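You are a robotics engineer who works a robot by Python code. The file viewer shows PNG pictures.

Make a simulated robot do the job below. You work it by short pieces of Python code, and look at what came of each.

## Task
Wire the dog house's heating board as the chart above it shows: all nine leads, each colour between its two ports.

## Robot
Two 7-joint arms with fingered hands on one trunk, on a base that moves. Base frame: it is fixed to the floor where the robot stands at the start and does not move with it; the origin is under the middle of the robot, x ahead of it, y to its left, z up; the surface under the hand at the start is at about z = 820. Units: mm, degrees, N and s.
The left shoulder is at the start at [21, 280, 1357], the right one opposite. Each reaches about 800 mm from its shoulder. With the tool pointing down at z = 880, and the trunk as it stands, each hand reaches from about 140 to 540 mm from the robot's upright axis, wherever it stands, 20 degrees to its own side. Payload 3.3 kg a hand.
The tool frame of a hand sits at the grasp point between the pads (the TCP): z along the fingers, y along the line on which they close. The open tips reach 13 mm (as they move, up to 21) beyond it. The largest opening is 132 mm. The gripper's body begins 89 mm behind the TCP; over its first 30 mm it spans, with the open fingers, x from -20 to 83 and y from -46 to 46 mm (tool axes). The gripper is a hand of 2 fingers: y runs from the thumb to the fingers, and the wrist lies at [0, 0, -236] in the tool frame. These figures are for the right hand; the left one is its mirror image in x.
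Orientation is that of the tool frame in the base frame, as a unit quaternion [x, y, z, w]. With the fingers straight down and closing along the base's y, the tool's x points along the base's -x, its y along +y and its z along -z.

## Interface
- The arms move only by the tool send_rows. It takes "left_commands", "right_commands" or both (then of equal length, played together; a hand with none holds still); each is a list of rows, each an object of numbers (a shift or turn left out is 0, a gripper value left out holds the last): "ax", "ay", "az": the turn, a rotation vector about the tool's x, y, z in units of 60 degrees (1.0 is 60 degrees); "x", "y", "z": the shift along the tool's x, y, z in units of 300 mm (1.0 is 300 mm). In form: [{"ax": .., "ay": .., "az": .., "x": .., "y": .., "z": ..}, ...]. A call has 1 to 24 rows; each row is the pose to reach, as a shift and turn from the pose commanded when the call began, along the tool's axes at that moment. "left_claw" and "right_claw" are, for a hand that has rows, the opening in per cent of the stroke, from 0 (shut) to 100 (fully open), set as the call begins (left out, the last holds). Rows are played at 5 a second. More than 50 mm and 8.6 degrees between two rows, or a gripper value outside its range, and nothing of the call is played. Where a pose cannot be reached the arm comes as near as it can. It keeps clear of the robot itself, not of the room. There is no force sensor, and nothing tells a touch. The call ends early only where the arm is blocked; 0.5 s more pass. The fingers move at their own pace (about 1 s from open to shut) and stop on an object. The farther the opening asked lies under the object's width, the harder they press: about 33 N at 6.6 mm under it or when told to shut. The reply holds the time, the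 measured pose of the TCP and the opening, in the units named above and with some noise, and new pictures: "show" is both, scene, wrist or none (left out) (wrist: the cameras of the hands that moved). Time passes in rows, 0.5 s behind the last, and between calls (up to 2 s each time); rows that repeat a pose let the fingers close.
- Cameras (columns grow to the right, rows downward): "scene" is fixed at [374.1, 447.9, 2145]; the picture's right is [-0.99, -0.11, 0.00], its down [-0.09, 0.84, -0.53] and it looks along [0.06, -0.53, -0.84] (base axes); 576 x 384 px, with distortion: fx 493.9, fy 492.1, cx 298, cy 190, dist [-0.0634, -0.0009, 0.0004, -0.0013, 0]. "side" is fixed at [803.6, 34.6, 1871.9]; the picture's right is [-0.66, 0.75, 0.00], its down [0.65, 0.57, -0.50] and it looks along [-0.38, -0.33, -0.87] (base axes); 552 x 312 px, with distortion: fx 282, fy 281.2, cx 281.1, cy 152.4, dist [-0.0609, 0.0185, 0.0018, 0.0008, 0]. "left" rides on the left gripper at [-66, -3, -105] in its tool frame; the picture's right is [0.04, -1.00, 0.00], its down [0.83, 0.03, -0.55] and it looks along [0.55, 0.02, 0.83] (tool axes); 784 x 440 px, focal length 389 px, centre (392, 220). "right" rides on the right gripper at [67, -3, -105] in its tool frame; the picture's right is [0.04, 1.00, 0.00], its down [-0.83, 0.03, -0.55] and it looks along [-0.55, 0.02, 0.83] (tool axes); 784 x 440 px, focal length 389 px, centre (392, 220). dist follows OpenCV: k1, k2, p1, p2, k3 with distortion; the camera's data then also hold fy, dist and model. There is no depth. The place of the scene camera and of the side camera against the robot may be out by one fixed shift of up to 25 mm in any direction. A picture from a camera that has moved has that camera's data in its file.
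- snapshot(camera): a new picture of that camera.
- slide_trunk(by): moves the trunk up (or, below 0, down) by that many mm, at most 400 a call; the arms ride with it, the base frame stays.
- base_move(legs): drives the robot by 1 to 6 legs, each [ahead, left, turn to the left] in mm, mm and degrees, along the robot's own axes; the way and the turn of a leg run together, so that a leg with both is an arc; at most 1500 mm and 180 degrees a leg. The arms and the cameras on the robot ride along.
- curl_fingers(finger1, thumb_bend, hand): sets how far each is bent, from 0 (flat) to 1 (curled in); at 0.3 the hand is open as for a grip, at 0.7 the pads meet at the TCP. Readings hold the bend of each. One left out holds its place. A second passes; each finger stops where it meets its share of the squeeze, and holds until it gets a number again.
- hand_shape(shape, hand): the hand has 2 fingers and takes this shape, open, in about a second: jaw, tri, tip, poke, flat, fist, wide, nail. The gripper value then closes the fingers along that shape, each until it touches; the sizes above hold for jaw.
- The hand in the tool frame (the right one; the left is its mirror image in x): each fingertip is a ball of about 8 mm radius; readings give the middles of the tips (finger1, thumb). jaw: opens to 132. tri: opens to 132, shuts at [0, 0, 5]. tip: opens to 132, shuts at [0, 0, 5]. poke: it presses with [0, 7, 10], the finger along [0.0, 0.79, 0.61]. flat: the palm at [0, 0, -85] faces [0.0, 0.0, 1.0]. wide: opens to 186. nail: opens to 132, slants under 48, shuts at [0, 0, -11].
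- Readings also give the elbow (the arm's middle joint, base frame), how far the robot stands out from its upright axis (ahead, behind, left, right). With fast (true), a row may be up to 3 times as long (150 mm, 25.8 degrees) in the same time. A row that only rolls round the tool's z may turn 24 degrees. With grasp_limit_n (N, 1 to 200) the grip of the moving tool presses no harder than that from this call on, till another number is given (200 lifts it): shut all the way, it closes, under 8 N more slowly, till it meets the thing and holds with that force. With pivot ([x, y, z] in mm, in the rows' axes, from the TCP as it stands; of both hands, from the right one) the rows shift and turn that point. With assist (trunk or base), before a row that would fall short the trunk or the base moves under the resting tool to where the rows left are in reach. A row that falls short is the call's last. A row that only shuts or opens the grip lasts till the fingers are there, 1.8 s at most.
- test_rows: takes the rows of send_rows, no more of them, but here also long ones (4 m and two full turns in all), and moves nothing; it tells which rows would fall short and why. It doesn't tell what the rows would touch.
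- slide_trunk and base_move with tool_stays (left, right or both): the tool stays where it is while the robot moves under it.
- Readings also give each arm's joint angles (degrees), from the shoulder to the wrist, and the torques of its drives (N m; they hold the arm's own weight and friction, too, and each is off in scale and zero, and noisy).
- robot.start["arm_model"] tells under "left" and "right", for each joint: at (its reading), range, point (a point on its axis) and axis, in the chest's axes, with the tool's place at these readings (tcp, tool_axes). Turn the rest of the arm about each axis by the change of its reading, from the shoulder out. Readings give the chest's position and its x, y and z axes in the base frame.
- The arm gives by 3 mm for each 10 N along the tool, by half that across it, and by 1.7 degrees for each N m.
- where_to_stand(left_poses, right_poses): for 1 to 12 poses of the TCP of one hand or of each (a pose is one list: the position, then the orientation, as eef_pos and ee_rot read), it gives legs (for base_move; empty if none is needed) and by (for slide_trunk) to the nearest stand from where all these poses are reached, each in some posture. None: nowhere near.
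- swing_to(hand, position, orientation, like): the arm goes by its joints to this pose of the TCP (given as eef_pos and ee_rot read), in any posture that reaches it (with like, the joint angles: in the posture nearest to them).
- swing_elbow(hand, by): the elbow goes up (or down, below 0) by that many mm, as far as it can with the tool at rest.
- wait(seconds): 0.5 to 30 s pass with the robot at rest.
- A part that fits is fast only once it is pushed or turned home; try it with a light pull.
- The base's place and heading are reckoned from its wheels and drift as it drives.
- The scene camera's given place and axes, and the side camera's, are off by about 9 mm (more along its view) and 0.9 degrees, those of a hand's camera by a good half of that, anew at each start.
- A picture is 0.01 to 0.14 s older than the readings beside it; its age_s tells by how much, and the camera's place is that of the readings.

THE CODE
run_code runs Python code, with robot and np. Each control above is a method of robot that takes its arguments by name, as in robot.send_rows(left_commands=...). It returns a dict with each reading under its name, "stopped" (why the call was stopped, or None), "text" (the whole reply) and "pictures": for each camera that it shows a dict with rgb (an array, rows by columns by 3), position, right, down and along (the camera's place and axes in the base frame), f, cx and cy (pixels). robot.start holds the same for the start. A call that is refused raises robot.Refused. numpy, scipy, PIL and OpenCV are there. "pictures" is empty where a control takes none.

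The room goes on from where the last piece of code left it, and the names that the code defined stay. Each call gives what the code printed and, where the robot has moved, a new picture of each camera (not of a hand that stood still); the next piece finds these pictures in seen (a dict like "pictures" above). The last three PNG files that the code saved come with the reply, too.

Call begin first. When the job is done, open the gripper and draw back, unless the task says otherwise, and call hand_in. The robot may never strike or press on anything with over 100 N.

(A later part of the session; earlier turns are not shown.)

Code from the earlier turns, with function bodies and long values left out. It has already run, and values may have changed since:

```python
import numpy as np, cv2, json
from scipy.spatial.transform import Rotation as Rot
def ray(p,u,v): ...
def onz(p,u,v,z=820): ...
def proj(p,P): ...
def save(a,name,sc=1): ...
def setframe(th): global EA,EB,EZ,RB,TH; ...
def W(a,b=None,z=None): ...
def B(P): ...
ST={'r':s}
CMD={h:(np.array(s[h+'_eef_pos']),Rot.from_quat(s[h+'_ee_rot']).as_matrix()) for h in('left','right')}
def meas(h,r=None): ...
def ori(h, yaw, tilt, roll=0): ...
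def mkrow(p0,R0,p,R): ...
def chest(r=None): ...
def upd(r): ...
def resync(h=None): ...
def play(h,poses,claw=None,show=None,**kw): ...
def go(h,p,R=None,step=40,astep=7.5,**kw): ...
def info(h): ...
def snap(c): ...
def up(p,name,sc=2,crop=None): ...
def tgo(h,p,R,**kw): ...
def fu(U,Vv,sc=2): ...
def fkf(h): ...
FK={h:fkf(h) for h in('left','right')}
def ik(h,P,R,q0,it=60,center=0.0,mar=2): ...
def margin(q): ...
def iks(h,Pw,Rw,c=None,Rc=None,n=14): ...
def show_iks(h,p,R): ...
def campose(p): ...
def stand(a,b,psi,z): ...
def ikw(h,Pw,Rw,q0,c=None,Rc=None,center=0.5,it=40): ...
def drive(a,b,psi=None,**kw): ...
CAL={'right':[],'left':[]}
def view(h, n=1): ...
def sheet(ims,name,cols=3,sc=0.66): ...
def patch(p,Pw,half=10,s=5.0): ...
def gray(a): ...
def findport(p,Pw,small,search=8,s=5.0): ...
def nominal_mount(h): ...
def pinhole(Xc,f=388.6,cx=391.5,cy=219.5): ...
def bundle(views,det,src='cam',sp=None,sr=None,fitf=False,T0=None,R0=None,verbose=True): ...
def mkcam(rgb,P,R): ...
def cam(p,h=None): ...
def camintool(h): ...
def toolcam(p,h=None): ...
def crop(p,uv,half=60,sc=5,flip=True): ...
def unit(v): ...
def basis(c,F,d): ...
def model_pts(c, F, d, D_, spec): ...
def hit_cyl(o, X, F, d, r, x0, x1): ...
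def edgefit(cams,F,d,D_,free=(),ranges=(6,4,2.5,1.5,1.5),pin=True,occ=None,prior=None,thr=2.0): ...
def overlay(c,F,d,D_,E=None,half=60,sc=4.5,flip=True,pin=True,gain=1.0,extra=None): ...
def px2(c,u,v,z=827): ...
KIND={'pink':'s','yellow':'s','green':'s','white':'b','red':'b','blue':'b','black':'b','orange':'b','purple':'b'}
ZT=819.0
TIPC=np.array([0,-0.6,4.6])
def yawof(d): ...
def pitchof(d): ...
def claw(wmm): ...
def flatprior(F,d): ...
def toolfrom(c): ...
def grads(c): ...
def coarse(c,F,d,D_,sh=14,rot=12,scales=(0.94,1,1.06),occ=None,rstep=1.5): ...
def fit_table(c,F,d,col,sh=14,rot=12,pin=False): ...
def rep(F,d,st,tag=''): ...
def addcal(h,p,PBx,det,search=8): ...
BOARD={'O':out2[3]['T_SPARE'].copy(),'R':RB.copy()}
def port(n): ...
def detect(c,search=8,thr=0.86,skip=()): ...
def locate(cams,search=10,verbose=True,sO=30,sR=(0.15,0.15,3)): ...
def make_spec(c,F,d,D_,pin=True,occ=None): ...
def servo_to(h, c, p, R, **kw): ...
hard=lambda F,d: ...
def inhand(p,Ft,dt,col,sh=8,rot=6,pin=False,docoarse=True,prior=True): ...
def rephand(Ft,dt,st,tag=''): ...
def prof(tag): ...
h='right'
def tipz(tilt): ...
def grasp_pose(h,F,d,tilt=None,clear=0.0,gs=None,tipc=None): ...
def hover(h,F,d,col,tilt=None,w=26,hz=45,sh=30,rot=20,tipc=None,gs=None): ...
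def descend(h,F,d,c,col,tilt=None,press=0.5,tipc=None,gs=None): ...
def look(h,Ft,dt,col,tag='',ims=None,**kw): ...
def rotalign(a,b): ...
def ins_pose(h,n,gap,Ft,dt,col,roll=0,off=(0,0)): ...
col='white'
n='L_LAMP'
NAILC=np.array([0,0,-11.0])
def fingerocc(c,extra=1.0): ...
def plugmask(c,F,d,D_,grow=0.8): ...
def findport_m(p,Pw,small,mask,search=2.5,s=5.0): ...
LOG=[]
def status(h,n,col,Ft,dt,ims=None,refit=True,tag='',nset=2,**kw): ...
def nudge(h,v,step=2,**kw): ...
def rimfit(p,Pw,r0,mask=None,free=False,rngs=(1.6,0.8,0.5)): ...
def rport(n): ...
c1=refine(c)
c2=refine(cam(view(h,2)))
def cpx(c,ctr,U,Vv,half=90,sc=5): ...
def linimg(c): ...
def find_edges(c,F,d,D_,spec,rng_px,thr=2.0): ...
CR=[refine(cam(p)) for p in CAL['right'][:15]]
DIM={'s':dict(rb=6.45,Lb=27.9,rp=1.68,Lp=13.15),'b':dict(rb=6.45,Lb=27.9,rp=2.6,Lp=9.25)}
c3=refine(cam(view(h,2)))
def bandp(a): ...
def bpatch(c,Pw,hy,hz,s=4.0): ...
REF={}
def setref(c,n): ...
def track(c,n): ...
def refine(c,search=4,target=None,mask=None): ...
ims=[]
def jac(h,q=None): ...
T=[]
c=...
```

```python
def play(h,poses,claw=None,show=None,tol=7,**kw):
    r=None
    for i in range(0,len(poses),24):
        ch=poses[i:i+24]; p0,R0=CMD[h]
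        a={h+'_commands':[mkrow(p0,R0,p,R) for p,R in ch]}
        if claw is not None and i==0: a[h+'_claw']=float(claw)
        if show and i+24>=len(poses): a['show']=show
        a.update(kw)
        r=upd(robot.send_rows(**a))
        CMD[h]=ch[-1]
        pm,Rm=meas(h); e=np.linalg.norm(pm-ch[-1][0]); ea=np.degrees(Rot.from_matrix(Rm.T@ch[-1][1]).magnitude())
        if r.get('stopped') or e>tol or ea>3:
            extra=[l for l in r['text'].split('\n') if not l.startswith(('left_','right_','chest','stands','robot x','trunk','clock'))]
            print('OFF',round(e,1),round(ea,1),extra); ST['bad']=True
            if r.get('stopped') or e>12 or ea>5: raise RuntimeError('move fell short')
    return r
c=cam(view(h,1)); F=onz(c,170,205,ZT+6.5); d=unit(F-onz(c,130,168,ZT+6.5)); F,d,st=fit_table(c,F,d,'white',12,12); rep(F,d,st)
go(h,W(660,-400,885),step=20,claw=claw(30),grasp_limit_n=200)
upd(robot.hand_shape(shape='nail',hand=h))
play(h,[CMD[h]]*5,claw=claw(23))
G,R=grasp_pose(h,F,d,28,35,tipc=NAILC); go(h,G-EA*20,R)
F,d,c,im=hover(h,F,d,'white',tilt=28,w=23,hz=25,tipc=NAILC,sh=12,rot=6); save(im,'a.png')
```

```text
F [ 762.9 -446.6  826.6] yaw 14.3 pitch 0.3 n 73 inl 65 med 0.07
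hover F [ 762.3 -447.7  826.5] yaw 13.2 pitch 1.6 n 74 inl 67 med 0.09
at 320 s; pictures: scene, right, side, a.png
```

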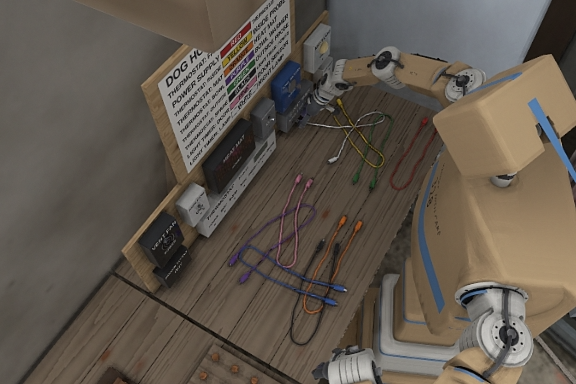

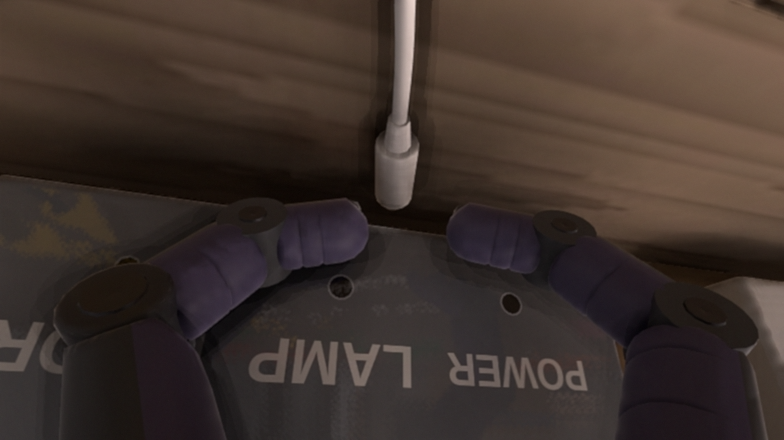

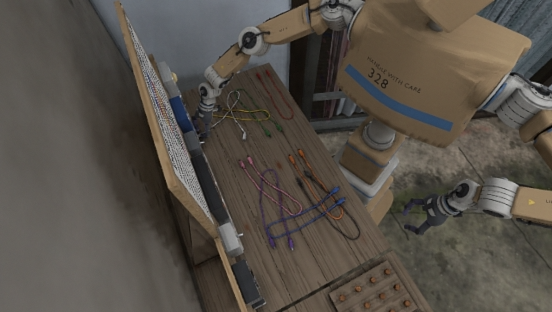

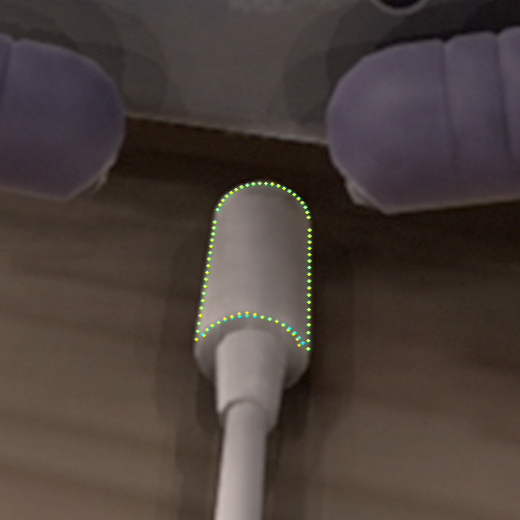

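```python
print('lag',B(CMD[h][0]-toolfrom(c)[0]).round(1),np.degrees(Rot.from_matrix(CMD[h][1]@toolfrom(c)[1].T).as_rotvec()).round(1),ST['r']['right_joint torques'])
go(h,CMD[h][0]+W(-35,0,10),step=10); print(ST['r']['right_joint torques'])
def handpts(h,shape,w):
    # (centre in tool frame, radius in the y-z plane, half width in x)
    o=w/2+7.7; L=[]
    if shape=='nail': ch=[(o,-11,8,6),(o+23.5,-18,9.5,11),(o+41,-48,11,12),(25,-92,14,14)]
    else: ch=[(o,4.7,8,6),(o+17,-13,9.5,11),(o+37,-42,11,12),(25,-92,14,14)]
    for sg in(1,-1):
        for y,z,r,hw in ch: L.append((np.array([0,sg*y,z]),r,hw))
    return L
def clearance(h,P,R,shape,w):
    # distance of the hand to the device faces (plane through the ports)
    N=BOARD['R'][:,0]; n_=R.T@N; best=1e9; sg=1 if h=='right' else -1
    for ctr,r,hw in handpts(h,shape,w):
        X=P+R@ctr; ext=r*np.hypot(n_[1],n_[2])+hw*abs(n_[0])
        if r==8: ext=8.5
        best=min(best,(BOARD['O']-X)@N-ext)
    for ctr,r in(([0,0,-115],46),([0,0,-180],45),([0,0,-236],55),([sg*65,0,-104],22)):
        best=min(best,(BOARD['O']-P-R@np.array(ctr,float))@N-r)
    return round(float(best),1)
for gs in(16,22):
  for yw in(13,0):
    for sh_,tp in(('nail',NAILC),('jaw',TIPC)):
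        dd=W(np.cos(np.radians(yw)),np.sin(np.radians(yw)),0); G,R=grasp_pose(h,F-d*gs+dd*gs,dd,28,0,gs=gs,tipc=tp); print(gs,yw,sh_,clearance(h,G,R,sh_,23))
```

```text
lag [ 4.5 -1.7  3. ] [-0.1 -0.2  1. ] [18.18, 5.97, 4.97, -4.92, 4.23, -1.21, -0.49]
[9.32, 7.8, 3.51, -1.12, 0.69, -0.09, 0.05]
16 13 nail -10.9
16 13 jaw -4.5
16 0 nail -1.3
16 0 jaw 1.1
22 13 nail -5.1
22 13 jaw 1.3
22 0 nail 4.5
22 0 jaw 6.9
at 321 s; pictures: scene, right, side
```

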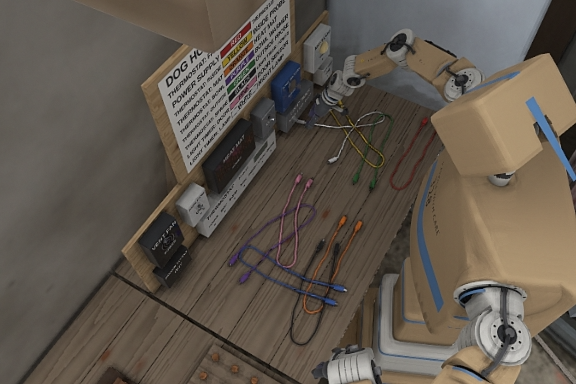

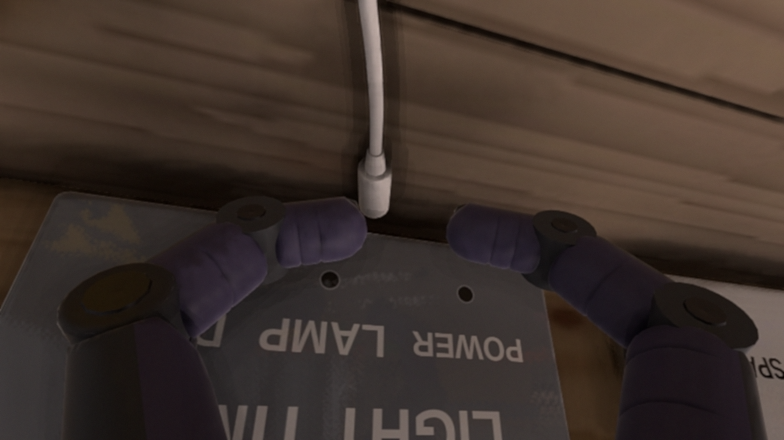

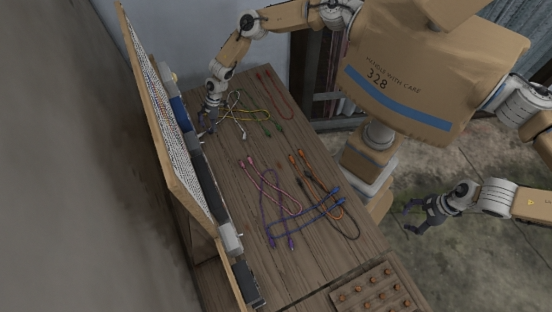

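```python
_play=play
def play(h,poses,claw=None,minclear=2.0,**kw):
    r=ST['r']; w=max(r[h+'_width'],(claw or 0)*1.32); sh='nail' if r[h+'_shape']=='nail' and w<50 else 'jaw'
    c0=clearance(h,*CMD[h],sh,w); cl=min(clearance(h,p,R,sh,w) for p,R in poses)
    if cl<minclear and cl<c0-0.2: raise RuntimeError('too near the board: %.1f'%cl)
    return _play(h,poses,claw,**kw)
ZT=819.5
d0=EA.copy(); G,R=grasp_pose(h,F-d*22+d0*22,d0,28,12,gs=22,tipc=NAILC); go(h,G-EA*10,R,step=10); go(h,G,R,step=5)
c=cam(view(h,2)); F,d,st=fit_table(c,F,d,'white',8,5); rep(F,d,st)
G,R=grasp_pose(h,F-d*22+d0*22,d0,28,-0.7,gs=22,tipc=NAILC); servo_to(h,c,G,R,step=4)
c=cam(view(h,2)); pt,Rt=toolfrom(c); Ft,dt=Rt.T@(F-d*22+d0*22-pt),Rt.T@d0; ims=[]
r=play(h,[CMD[h]]*8,claw=0,grasp_limit_n=5); print(r['right_width'])
Ft,dt,p=look(h,Ft,dt,'white','shut',ims,sh=8,rot=12)
go(h,CMD[h][0]+EZ*4,step=4); go(h,CMD[h][0]+W(-70,0,4),step=8)
Ft,dt,p=look(h,Ft,dt,'white','out',ims,sh=6,rot=6)
for f_ in(10,20,33):
    r=play(h,[CMD[h]]*8,claw=0,grasp_limit_n=f_); print(f_,r['right_width'],r['right_fingertips'],r['right_bend'])
    if r['right_width']<3: break
    Ft,dt,p=look(h,Ft,dt,'white',str(f_),ims,sh=4,rot=3)
upd(robot.wait(seconds=8)); Ft,dt,p=look(h,Ft,dt,'white','wait',ims,sh=4,rot=3)
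sheet(ims,'a.png',3,1)
```

```text
F [ 762.7 -447.3  825.7] yaw 13.8 pitch 1.1 n 74 inl 63 med 0.06
8.1
shut Ft [-16.66   0.2    2.42] tilt 28.7 side 3.3 gs 21.4 off [ 2.1 -0.3  3.9] n 39 inl 34 med 0.10 w 8.1
out Ft [-14.74  -1.3    0.66] tilt 30.9 side 5.0 gs 18.5 off [ 1.3 -1.2  2.4] n 34 inl 27 med 0.10 w 7.0
10 6.2 [[-0.1, 10.4, -11.2], [0.1, -13.2, -11.1]] [0.74, 0.57]
10 Ft [-15.07  -1.52   1.05] tilt 31.3 side 4.0 gs 19.2 off [ 1.3 -1.4  2.3] n 36 inl 29 med 0.10 w 6.2
20 5.6 [[-0.1, 10.4, -11.2], [0.1, -13.2, -11.1]] [0.74, 0.58]
20 Ft [-16.06  -1.27   2.13] tilt 31.5 side 3.5 gs 20.6 off [ 1.5 -1.1  2.5] n 34 inl 29 med 0.08 w 5.6
33 4.1 [[0.0, 9.8, -10.1], [0.1, -13.2, -11.1]] [0.73, 0.58]
33 Ft [-15.95  -1.09   2.34] tilt 32.1 side 3.7 gs 20.4 off [ 1.3 -0.7  2.1] n 30 inl 25 med 0.11 w 4.1
wait Ft [-15.97  -1.09   2.35] tilt 31.9 side 3.5 gs 20.4 off [ 1.3 -0.7  2.2] n 31 inl 27 med 0.13 w 4.1
at 346 s; pictures: scene, right, side, a.png
```

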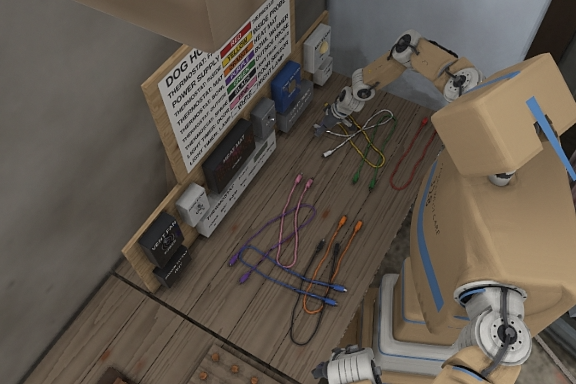

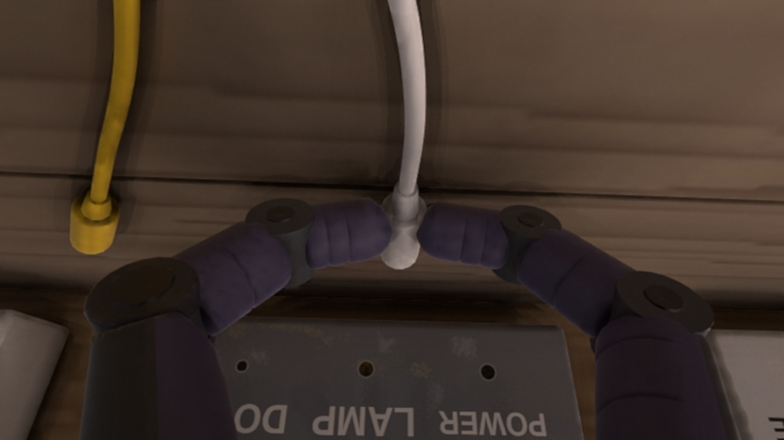

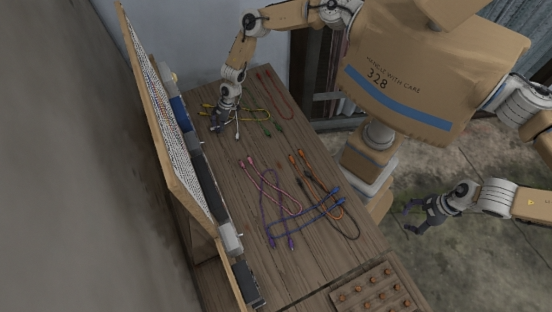

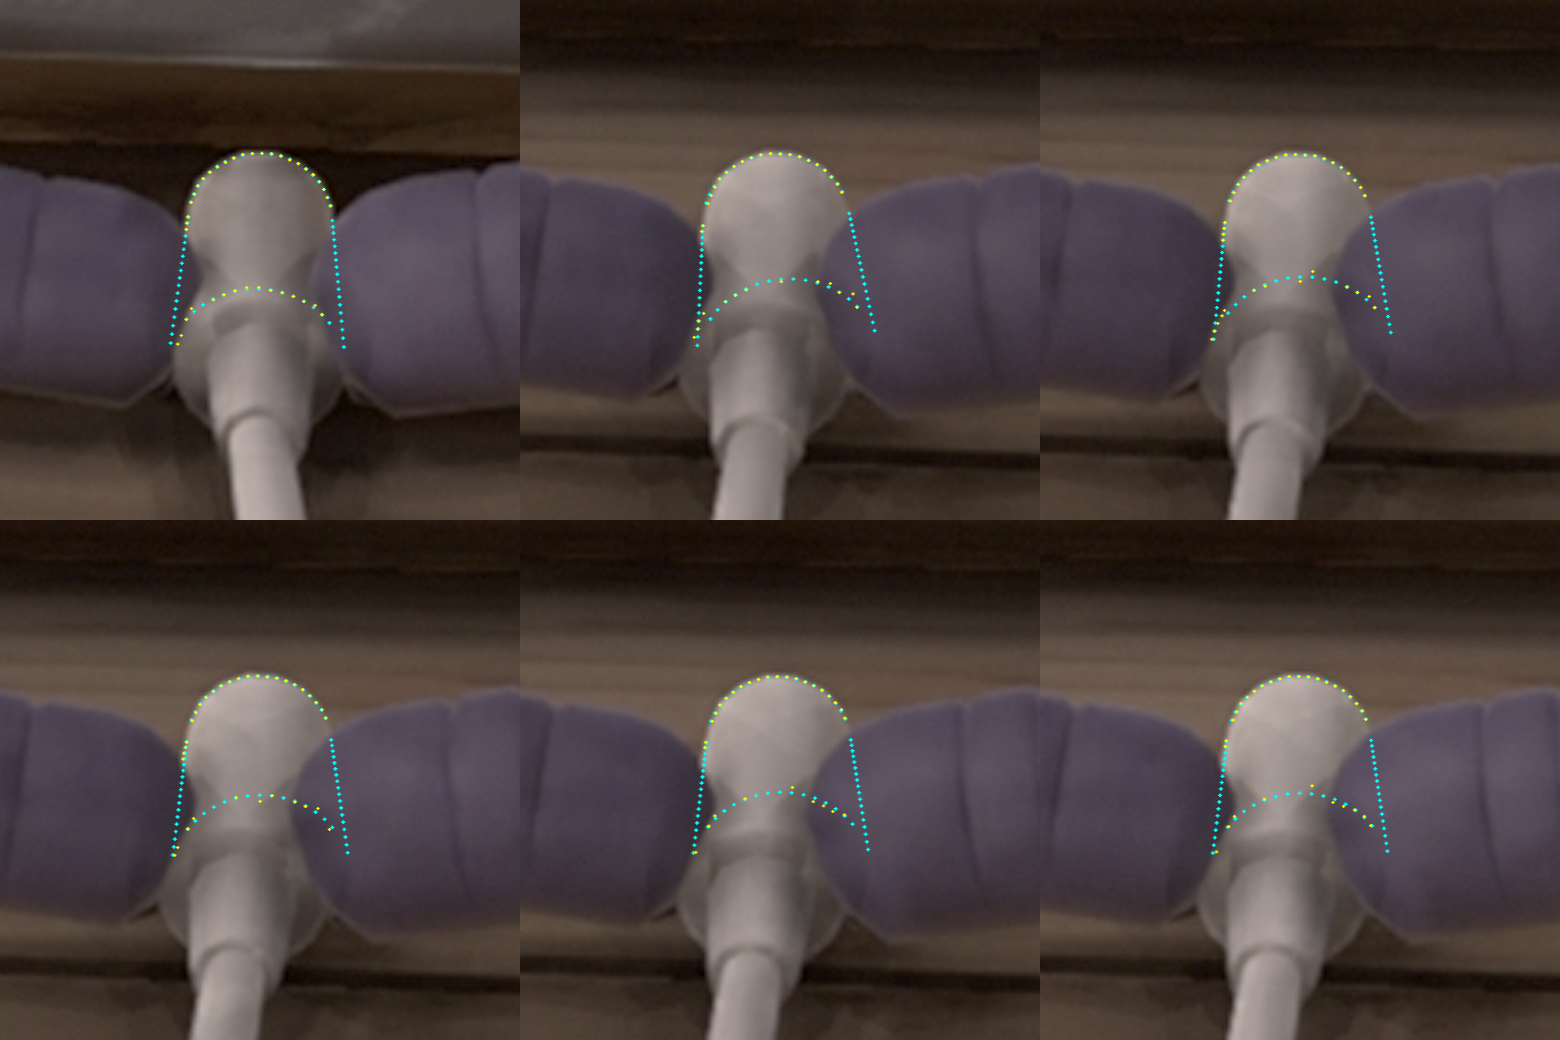

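```python
def model_pts(c,F,d,D_,spec):
    n,m,D,ax=basis(c,F,d); P=[];T=[]
    for kind,s_,ph in spec:
        if kind in('side','pside'):
            r=D_['rb'] if kind=='side' else D_['rp']; al=np.arccos(r/D)*ph
            x=-s_*28 if kind=='side' else s_*(D_['Lp']-D_['rp'])
            P.append(F+d*x+r*(np.cos(al)*n+np.sin(al)*m)); T.append(d)
        elif kind=='rside':
            x=-28-s_*(D_['Le']-28); r=D_['r1']+(D_['r2']-D_['r1'])*s_; k=(D_['r1']-D_['r2'])/(D_['Le']-28)
            al=np.arccos(np.clip((r+k*(ax-x))/D,-1,1))*ph; u=np.cos(al)*n+np.sin(al)*m
            P.append(F+d*x+r*u); T.append(d+k*u)
        elif kind in('front','rear','rfar','rend'):
            x,r={'front':(0,D_['rb']),'rear':(-D_['Lb'],D_['rb']),'rfar':(-D_['Lf'],D_['rf']),'rend':(-D_['Le'],D_['r2'])}[kind]
            P.append(F+d*x+r*(np.cos(ph)*n+np.sin(ph)*m)); T.append(-np.sin(ph)*n+np.cos(ph)*m)
        elif kind=='tip':
            Cc=F+d*(D_['Lp']-D_['rp']); w=unit(Cc-c['position']); e1=unit(d-(d@w)*w); e2=np.cross(w,e1)
            P.append(Cc+D_['rp']*(np.cos(ph)*e1+np.sin(ph)*e2)); T.append(-np.sin(ph)*e1+np.cos(ph)*e2)
    return np.array(P),np.array(T)
def make_spec(c,F,d,D_,pin=True,occ=None):
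    n,m,D,ax=basis(c,F,d); sp=[]
    for s_ in np.linspace(0.05,0.92,16): sp+=[('side',s_,1),('side',s_,-1)]
    for s_ in np.linspace(0.25,0.9,7): sp+=[('rside',s_,1),('rside',s_,-1)]
    lim=np.arccos(D_['rb']/D)-0.12; behind=(-ax-28)/D>0.5
    for ph in np.linspace(-np.pi,np.pi,49)[:-1]:
        if abs(ph)<lim or (ax>0 and abs(ph)>lim+0.3 and ax/D>0.25): sp.append(('front',0,ph))
        if abs(ph)<lim-0.4: sp.append(('rear',0,ph))
        if behind and lim+0.15<abs(ph): sp.append(('rfar',0,ph))
    if behind:
        for ph in np.linspace(-1.1,1.1,9): sp.append(('rend',0,ph))
    if pin:
        for s_ in np.linspace(0.2,1,6): sp+=[('pside',s_,1),('pside',s_,-1)]
        for ph in np.linspace(-1.3,1.3,9): sp.append(('tip',0,ph))
    P,T=model_pts(c,F,d,D_,sp); o=np.array(c['position']); keep=[]
    for k,X in zip(sp,P):
        if k[0] in('pside','tip') and hit_cyl(o,X,F,d,D_['rb']+0.7,-28,0.5): continue
        if k[0]=='front' and hit_cyl(o,X,F,d,D_['rp']+0.6,0.2,D_['Lp']): continue
        if k[0] in('rfar','rear') and (hit_cyl(o,X,F,d,4.6,-33,-28.3) or hit_cyl(o,X,F,d,4.0,-39,-33) or hit_cyl(o,X,F,d,3.0,-70,-39)): continue
        if k[0]=='rside' and hit_cyl(o,X,F,d,D_['rb']+0.3,-27.5,0): continue
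        if occ is not None and occ(X,k): continue
        keep.append(k)
    return keep
for k in DIM: DIM[k].update(rf=6.3,Lf=27.6,r1=4.0,r2=2.9,Le=38.0)
Fl,dl=W(749.1,-465.9,859.2),W(np.cos(np.radians(9.3))*np.cos(np.radians(32.9)),np.sin(np.radians(9.3))*np.cos(np.radians(32.9)),np.sin(np.radians(32.9)))
ims=[]
for nm_,F_,d_,cs,k in(('pink',W(633.1,-246.2,825.7),W(.082,-.996,0),[CR[i] for i in(0,4,5,6,7,12)],'s'),('white',W(659,-391.9,825.7),W(.562,.827,0),[CR[i] for i in(0,10,12,7)]+[refine(cam(CAL['right'][15]))],'b'),('lean',Fl,dl,[c1,c2,c3],'b')):
    a,b,D2,st2=edgefit(cs,F_,d_,DIM[k],free=('rb','Lb','rf','Lf','r1','r2','Le'),ranges=(3,2.5,1.5,1.5),pin=False); print(nm_,B(a).round(2),round(pitchof(b),1),{x:round(float(y),2) for x,y in D2.items()},round(st2['med'],2))
    j=2 if nm_=='pink' else -1; ims.append(overlay(cs[j],a,b,D2,st2['E'][j],70,3.715,gain=1.4)[:520,:520])
sheet(ims,'a.png',3,1)
```

```text
pink [ 633.13 -246.21  825.59] 0.8 {'rb': 6.41, 'Lb': 27.93, 'rp': 1.68, 'Lp': 13.15, 'rf': 6.53, 'Lf': 26.87, 'r1': 3.8, 'r2': 2.8, 'Le': 37.6} 0.16
white [ 658.95 -391.97  825.76] 0.2 {'rb': 6.4, 'Lb': 27.7, 'rp': 2.6, 'Lp': 9.25, 'rf': 6.41, 'Lf': 27.33, 'r1': 3.82, 'r2': 2.86, 'Le': 37.84} 0.13
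lean [ 749.18 -465.95  859.02] 32.3 {'rb': 6.51, 'Lb': 28.02, 'rp': 2.6, 'Lp': 9.25, 'rf': 5.07, 'Lf': 26.13, 'r1': 4.05, 'r2': 2.98, 'Le': 37.6} 0.13
at 346 s; pictures: a.png
```

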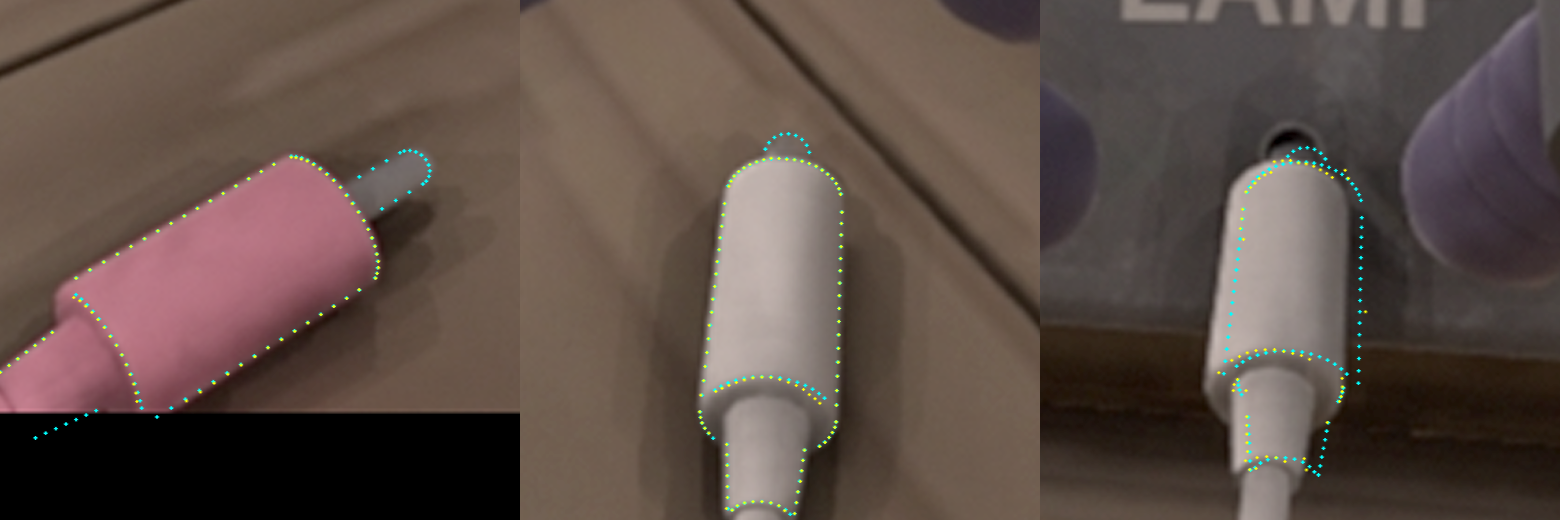

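```python
for k in DIM: DIM[k].update(rf=6.45,Lf=27.2,r1=3.88,r2=2.88,Le=37.8)
def overlay(c,F,d,D_,E=None,half=60,sc=4.5,flip=True,pin=True,gain=1.0,extra=None):
    ctr=proj(c,F-d*14)[0]; a=crop(c,ctr,half,sc,False); a=np.clip(255*(a/255.)**(1/gain),0,255).astype(np.uint8)
    P,_=model_pts(c,F,d,D_,make_spec(c,F,d,D_,pin))
    def dot(uv,col,r=1.3): 
        x=(uv-ctr+half)*sc; cv2.circle(a,(int(x[0]*16),int(x[1]*16)),int(r*16),col,-1,cv2.LINE_AA,4)
    for uv in proj(c,P): dot(uv,(0,255,255))
    for k in (E or []): dot(k[1],(255,255,0),0.9)
    for uv in (extra if extra is not None else []): dot(uv,(255,0,0),1.5)
    return np.ascontiguousarray(a[::-1,::-1]) if flip else a
TQ0={}
def tare(h): TQ0[h]=np.array(ST['r'][h+'_joint torques'])
def force(h):
    J,_=jac(h); w=np.array([1,1,.7,.6,.25,.2,.3]); return BOARD['R'].T@np.linalg.lstsq(J.T/w[:,None],(np.array(ST['r'][h+'_joint torques'])-TQ0[h])/w,rcond=None)[0]
ims=[]
Ft,dt,p=look(h,Ft,dt,'white','now',ims,sh=5,rot=6)
go(h,CMD[h][0]+EZ*20,step=8)
P,R=ins_pose(h,n,22,Ft,dt,col); go(h,P,R,step=8,astep=4); REF.clear()
Ft,dt,c,e,ax=status(h,n,col,Ft,dt,ims,docoarse=True,sh=4,rot=3); setref(c,n)
P,R=ins_pose(h,n,9,Ft,dt,col); servo_to(h,c,P,R,step=3)
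Ft,dt,c,e,ax=status(h,n,col,Ft,dt,ims)
nudge(h,[-3-e[0],-e[1]*0.7,-e[2]*0.6],step=1.5)
Ft,dt,c,e,ax=status(h,n,col,Ft,dt,ims)
sheet(ims,'a.png',3,1)
```

```text
now Ft [-15.95  -1.18   2.2 ] tilt 29.0 side 0.7 gs 20.2 off [1.7 0.3 3. ] n 64 inl 51 med 0.12 w 4.1
  hand Ft [-17.85  -1.08   4.  ] tilt 25.7 side 0.4 gs 22.5 off [2.3 0.5 4.8] n 69 inl 55 med 0.12 w 4.0
 TIP (in,left,up) [-19.09   0.68  -0.09] yaw -0.1 pitch 3.2 ['L_LAMP'] (0.94, 48, 0) k [-0.3 -0.4 -0.5] res 0.8 cmd-meas [-0.4 -0.6 -0.1]
  hand Ft [-17.86  -1.1    3.93] tilt 25.6 side 0.4 gs 22.4 off [2.3 0.4 4.9] n 69 inl 56 med 0.14 w 4.0
 TIP (in,left,up) [-1.052e+01  7.600e-01  1.000e-02] yaw -0.0 pitch -0.2 [] (0.93, 23, 3) k [-0.3 -1.  -0.5] res 1.7 cmd-meas [ 1.2 -1.4 -0.2]
  hand Ft [-17.94  -1.1    4.01] tilt 25.4 side 0.4 gs 22.5 off [2.4 0.4 4.9] n 67 inl 55 med 0.18 w 4.0
 TIP (in,left,up) [-2.81 -0.8  -0.4 ] yaw -0.1 pitch -0.0 [] (None, 13, 3) k [-0.   0.9  0.9] res 1.5 cmd-meas [ 1.1 -0.4  0.2]
at 353 s; pictures: scene, right, side, a.png
```

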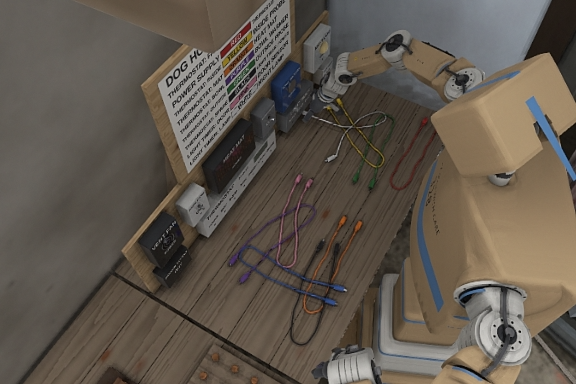

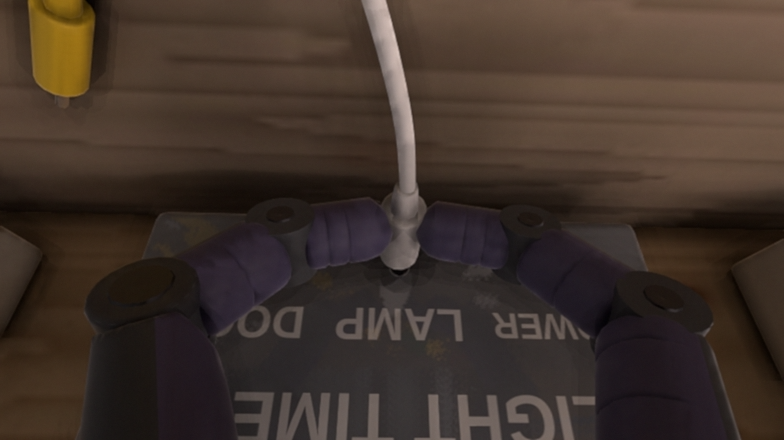

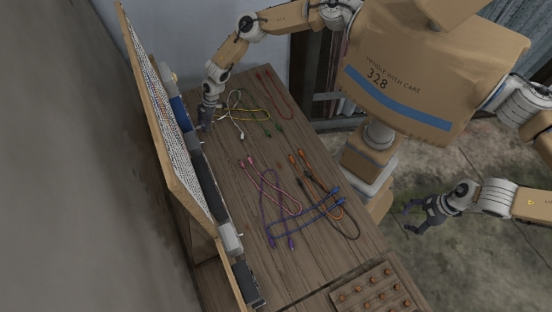

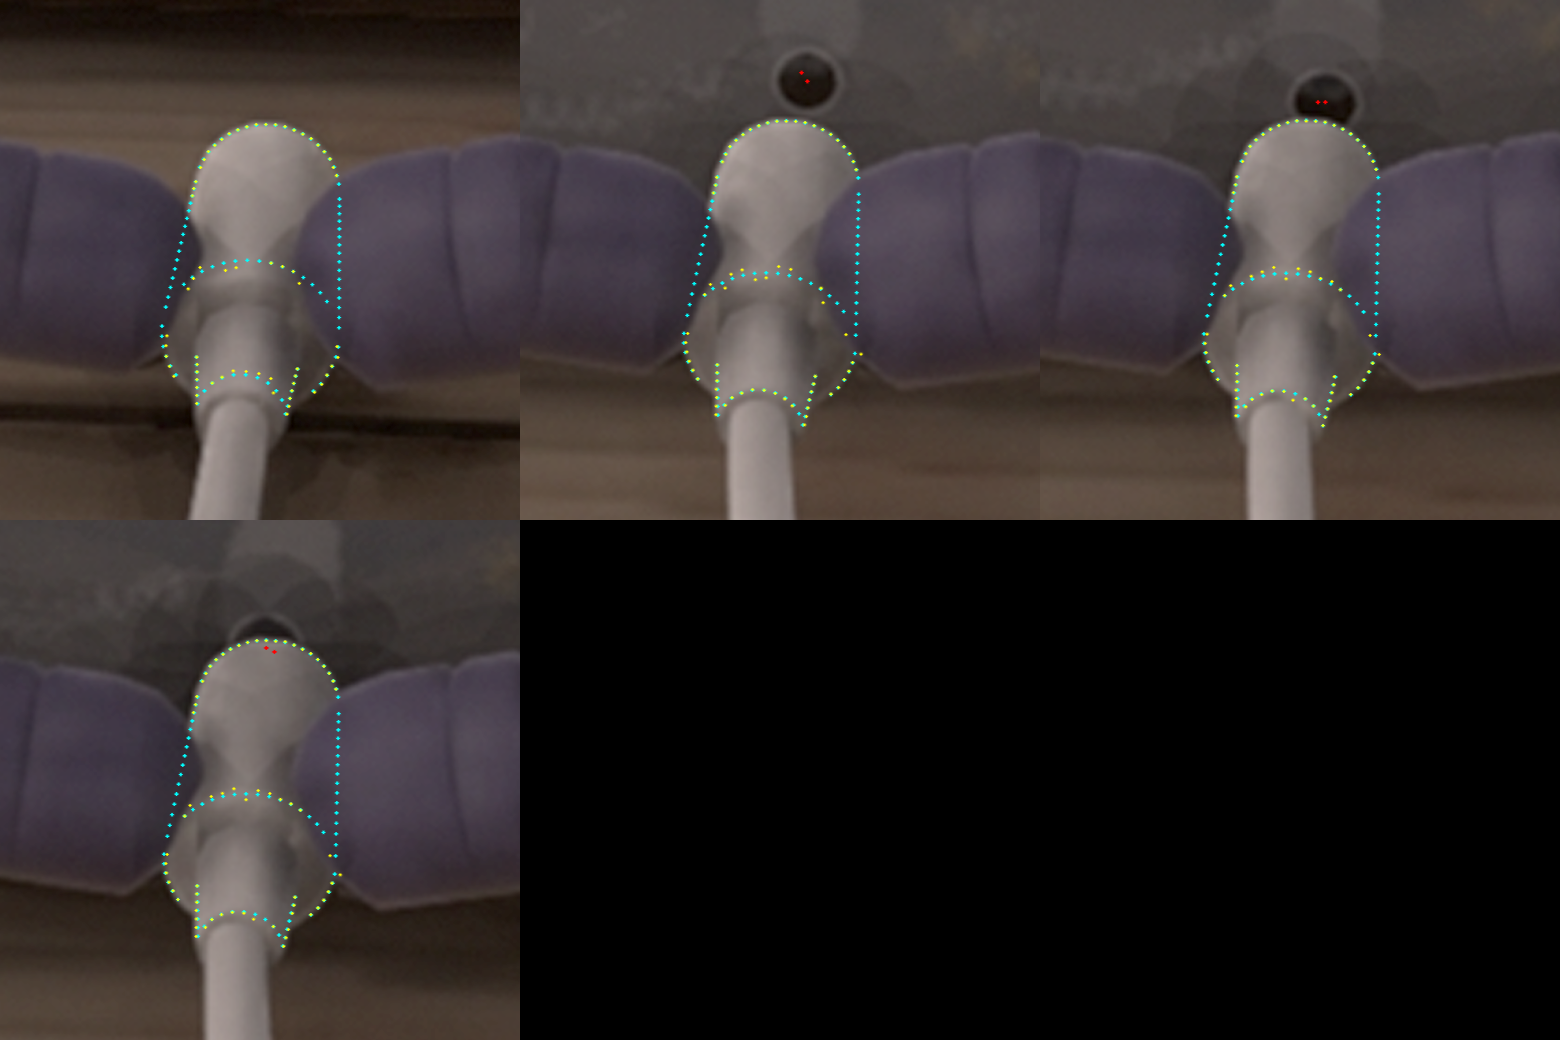

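```python
np.set_printoptions(suppress=True,linewidth=170)
ims=[]
for k in range(3):
    if max(abs(e[1]),abs(e[2]))<0.4: break
    nudge(h,[0.3,-e[1]*0.5,-e[2]*0.4],step=1.5)
    Ft,dt,c,e,ax=status(h,n,col,Ft,dt,None,nset=1)
tare(h); Ft0=Ft.copy(); dt0=dt.copy()
for k in range(8):
    nudge(h,[1.0,0,0],step=1)
    Ft,dt,c,e,ax=status(h,n,col,Ft,dt,ims,nset=1); print('      F',force(h).round(1))
    sl=np.linalg.norm(proj(toolcam(LOG[-1]),Ft-dt*20)-proj(toolcam(LOG[-1]),Ft0-dt0*20))
    if sl>2.5 or np.degrees(np.arccos(dt@dt0))>4 or force(h)[0]>16: print('stop',sl); break
sheet(ims[-6:],'a.png',3,1)
```

```text
hand Ft [-17.89  -1.12   3.94] tilt 25.4 side 0.4 gs 22.4 off [2.3 0.4 4.9] n 68 inl 55 med 0.17 w 4.0
 TIP (in,left,up) [-2.1  -0.43  0.6 ] yaw -0.0 pitch -0.1 [] (0.39, None, 3) k [-0.2 -0.3  0.2] res 0.5 cmd-meas [ 0.6 -0.3 -0.6]
  hand Ft [-17.93  -1.12   3.96] tilt 25.4 side 0.4 gs 22.5 off [2.3 0.4 4.9] n 68 inl 54 med 0.18 w 4.0
 TIP (in,left,up) [-2.81  0.51 -0.38] yaw -0.0 pitch 0.0 [] (None, 15, 3) k [ 0.5 -0.4  0.7] res 1.1 cmd-meas [ 1.6 -1.1  0.2]
  hand Ft [-17.75  -1.13   3.78] tilt 25.5 side 0.4 gs 22.3 off [2.3 0.4 4.8] n 68 inl 55 med 0.17 w 4.0
 TIP (in,left,up) [-2.12 -0.49  0.48] yaw -0.0 pitch -0.1 [] (None, None, 3) k [-0.5 -0.8  0.8] res 1.4 cmd-meas [ 1.  -0.3 -0.4]
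  hand Ft [-17.8   -1.13   3.81] tilt 25.4 side 0.4 gs 22.3 off [2.3 0.4 4.8] n 69 inl 55 med 0.18 w 4.0
 TIP (in,left,up) [-1.12  0.02  0.46] yaw 0.0 pitch -0.0 [] (0.48, None, 3) k [ 0.2 -0.7  1.2] res 2.0 cmd-meas [ 1.1 -0.8 -0.4]
      F [-0.1  0.   1. ]
  hand Ft [-17.96  -1.05   4.01] tilt 25.4 side 0.5 gs 22.5 off [2.4 0.4 5. ] n 69 inl 52 med 0.15 w 4.0
 TIP (in,left,up) [0.45 0.02 0.24] yaw 0.2 pitch -0.0 [] (None, None, 3) k [-0.6 -0.6  0.8] res 1.4 cmd-meas [ 0.7 -0.7 -0.3]
      F [ 1.7 -1.   0.7]
  hand Ft [-17.44  -1.01   3.48] tilt 25.8 side 0.7 gs 21.9 off [2.2 0.4 4.6] n 67 inl 56 med 0.17 w 3.8
 TIP (in,left,up) [ 0.39 -0.08  0.47] yaw 0.4 pitch -0.5 [] (None, None, 3) k [-0.6 -0.6  0.8] res 1.3 cmd-meas [ 1.1 -0.5 -0.4]
      F [ 2.2 -0.9  1.2]
  hand Ft [-17.93  -0.95   3.5 ] tilt 24.1 side 0.8 gs 22.2 off [2.3 0.5 5.1] n 68 inl 55 med 0.18 w 3.8
 TIP (in,left,up) [ 1.69 -0.03  0.27] yaw 0.4 pitch 1.4 [] (None, None, 3) k [-1.5 -1.3  0.5] res 2.5 cmd-meas [ 1.2 -0.5  0.3]
      F [ 2.9 -1.3  0.2]
  hand Ft [-18.01  -0.93   3.71] tilt 24.2 side 0.8 gs 22.3 off [2.3 0.4 5.2] n 68 inl 55 med 0.15 w 3.8
 TIP (in,left,up) [2.51 0.02 0.22] yaw 0.4 pitch 1.1 [] (None, None, 3) k [-1.1 -0.5  0.9] res 1.9 cmd-meas [ 1.6 -0.6  0.1]
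      F [ 3.8 -1.3  1.2]
  hand Ft [-17.96  -0.98   3.63] tilt 24.2 side 0.7 gs 22.3 off [2.3 0.4 5.1] n 68 inl 56 med 0.17 w 3.8
 TIP (in,left,up) [2.93 0.01 0.23] yaw 0.3 pitch 1.0 [] (None, None, 3) k [-1.1 -0.4  0.9] res 1.8 cmd-meas [ 2.1 -0.6  0.1]
      F [ 5.1 -0.6  0.1]
  hand Ft [-17.86  -0.91   3.78] tilt 24.8 side 0.8 gs 22.3 off [2.3 0.5 5. ] n 68 inl 56 med 0.17 w 3.7
 TIP (in,left,up) [ 3.11 -0.    0.3 ] yaw 0.5 pitch 0.5 [] (None, None, 3) k [-0.3  0.2  0.6] res 1.7 cmd-meas [ 2.9 -0.5 -0.2]
      F [ 5.6 -1.3  2.6]
  hand Ft [-18.11  -0.93   3.76] tilt 24.0 side 0.8 gs 22.4 off [2.3 0.5 5.2] n 67 inl 55 med 0.16 w 3.9
 TIP (in,left,up) [3.83 0.01 0.29] yaw 0.4 pitch 1.3 [] (None, None, 3) k [-0.2  0.3  0.7] res 1.1 cmd-meas [ 3.4 -0.5  0.1]
      F [ 8.1 -1.1  0.6]
at 363 s; pictures: scene, right, side, a.png
```

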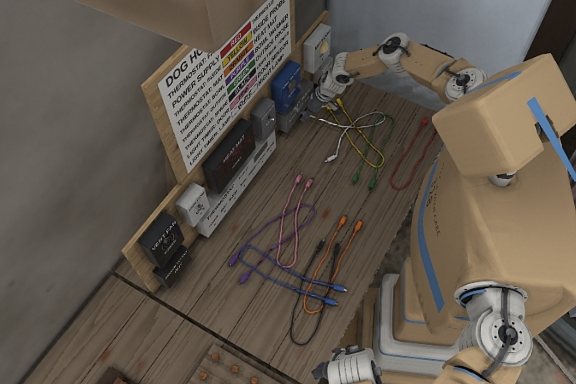

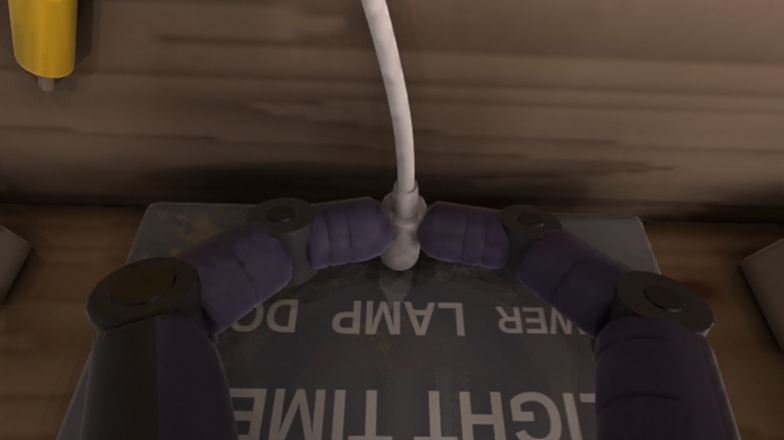

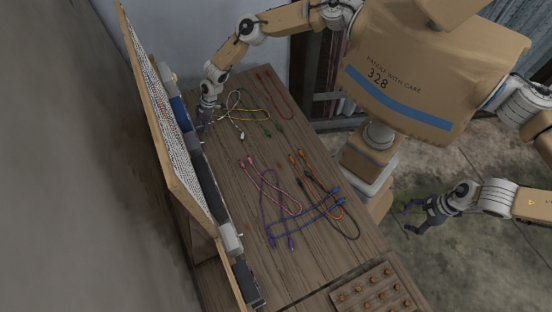

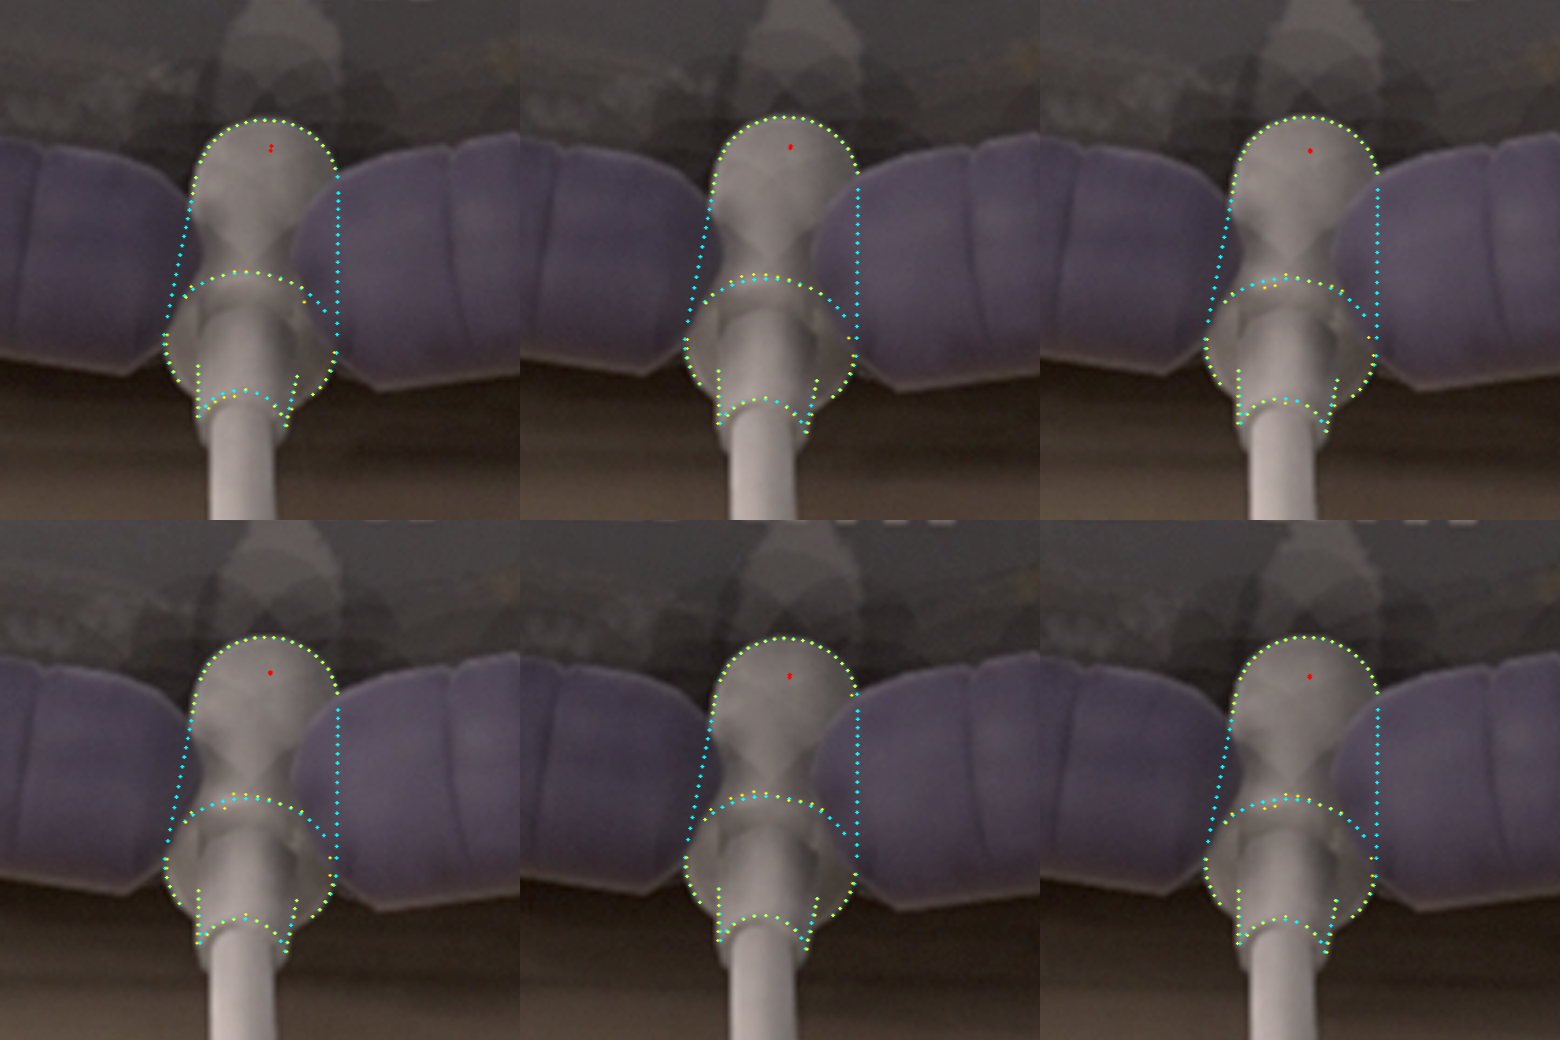

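```python
ims=[]
def status(h,n,col,Ft,dt,ims=None,refit=True,tag='',nset=2,**kw):
    p=view(h,nset); D_=DIM[KIND[col]]; kw.setdefault('docoarse',False); LOG.append(p); del LOG[:-60]
    if refit: Ft,dt,st=inhand(p,Ft,dt,col,**kw)
    c=refine(cam(p),target=n,mask=plugmask(toolcam(p),Ft,dt,D_))
    pt,Rt=toolfrom(c); F=pt+Rt@Ft; d=Rt@dt; sg=1 if h=='right' else -1
    e=BOARD['R'].T@(F+d*D_['Lp']-port(n)); ax=BOARD['R'].T@d; c['lag']=BOARD['R'].T@(CMD[h][0]-pt); c['F']=force(h) if h in TQ0 else np.zeros(3)
    hs='tilt %.1f gs %.1f off %.1f fit %d/%d w %.1f'%(np.degrees(np.arctan2(dt[2],-sg*dt[0])),st['gs'],np.hypot(st['off'][0],st['off'][2])*np.sign(st['off'][2]),st['inl'],st['n'],p['w']) if refit else ''
    print(tag,'TIP',e.round(1),'y/p %.1f %.1f'%(np.degrees(ax[1]),np.degrees(ax[2])),'|',hs,'|',len(c['D']),c['sc'],'res %.1f'%c['res'],'lag',c['lag'].round(1),'F',c['F'].round(0))
    if ims is not None:
        ex=[proj(c,port(n))[0],proj(c,F+d*(D_['Lp']-e[0]))[0]]
        ims.append(overlay(c,F,d,D_,st['E'][0] if refit else None,70,3.715,gain=1.4,extra=ex)[:520,:520])
    return Ft,dt,c,e,ax
for k in range(10):
    nudge(h,[1.0,0,0],step=1)
    Ft,dt,c,e,ax=status(h,n,col,Ft,dt,ims,nset=1)
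    sl=np.linalg.norm(proj(toolcam(LOG[-1]),Ft-dt*20)-proj(toolcam(LOG[-1]),Ft0-dt0*20))
    if sl>3 or np.degrees(np.arccos(dt@dt0))>5 or c['F'][0]>20: print('stop',sl); break
sheet(ims[-3:],'a.png',3,1)
```

```text
TIP [4.1 0.  0.3] y/p 0.7 0.4 | tilt 24.7 gs 22.0 off 5.0 fit 57/67 w 3.9 | 0 (None, None, 3) res 1.4 lag [ 3.9 -0.4 -0.2] F [ 9. -2.  2.]
 TIP [4.  0.  0.3] y/p 0.7 0.3 | tilt 24.8 gs 21.9 off 5.0 fit 57/68 w 3.9 | 0 (None, None, 3) res 1.4 lag [ 4.9 -0.4 -0.2] F [ 9. -2.  3.]
 TIP [ 4.6 -0.   0.4] y/p 0.5 0.3 | tilt 24.8 gs 21.7 off 4.8 fit 55/68 w 3.9 | 0 (None, None, 3) res 1.3 lag [ 5.1 -0.5 -0.1] F [11. -2.  2.]
 TIP [6.3 0.  0.5] y/p 0.0 0.1 | tilt 25.1 gs 22.3 off 5.2 fit 57/69 w 3.6 | 0 (None, None, 3) res 1.7 lag [ 4.4 -0.8 -0.4] F [ 8. -0.  3.]
 TIP [7.8 0.  0.4] y/p 0.2 -0.0 | tilt 25.1 gs 22.4 off 5.3 fit 57/67 w 3.6 | 0 (None, None, 3) res 1.1 lag [ 3.9 -0.7 -0.4] F [ 9. -2.  1.]
 TIP [ 8.7 -0.   0.3] y/p 0.0 1.1 | tilt 24.0 gs 22.6 off 5.6 fit 58/70 w 3.9 | 0 (None, None, 3) res 1.4 lag [ 4.4 -0.7 -0. ] F [ 9. -1.  0.]
 TIP [8.5 0.  0.4] y/p 0.3 0.1 | tilt 25.1 gs 22.5 off 5.4 fit 58/70 w 3.9 | 0 (None, None, 3) res 1.3 lag [ 5.5 -0.6 -0.5] F [11. -1.  2.]
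 TIP [8.3 0.  0.5] y/p 0.3 -0.2 | tilt 25.3 gs 21.8 off 5.1 fit 58/76 w 3.9 | 0 (None, None, 3) res 0.9 lag [ 6.4 -0.6 -0.6] F [14. -2.  1.]
OFF 7.4 0.9 ["right joints allow a turn about the tool's z of: [360.0, -220.0]"]
OFF 7.4 0.9 ["right joints allow a turn about the tool's z of: [360.0, -220.0]"]
 TIP [ 8.8 -0.   0.2] y/p 0.1 -0.3 | tilt 25.1 gs 22.1 off 5.6 fit 57/71 w 4.1 | 0 (None, None, 3) res 1.2 lag [ 7.1 -0.7 -0.4] F [16. -1.  2.]
OFF 8.3 0.9 ["right joints allow a turn about the tool's z of: [360.0, -220.0]"]
OFF 8.3 0.8 ["right joints allow a turn about the tool's z of: [360.0, -220.0]"]
 TIP [ 8.7 -0.   0.3] y/p 0.0 -0.1 | tilt 25.1 gs 22.3 off 5.7 fit 61/76 w 4.1 | 0 (None, None, 3) res 1.2 lag [ 7.9 -0.7 -0.2] F [16. -1.  0.]
at 371 s; pictures: scene, right, side, a.png
```

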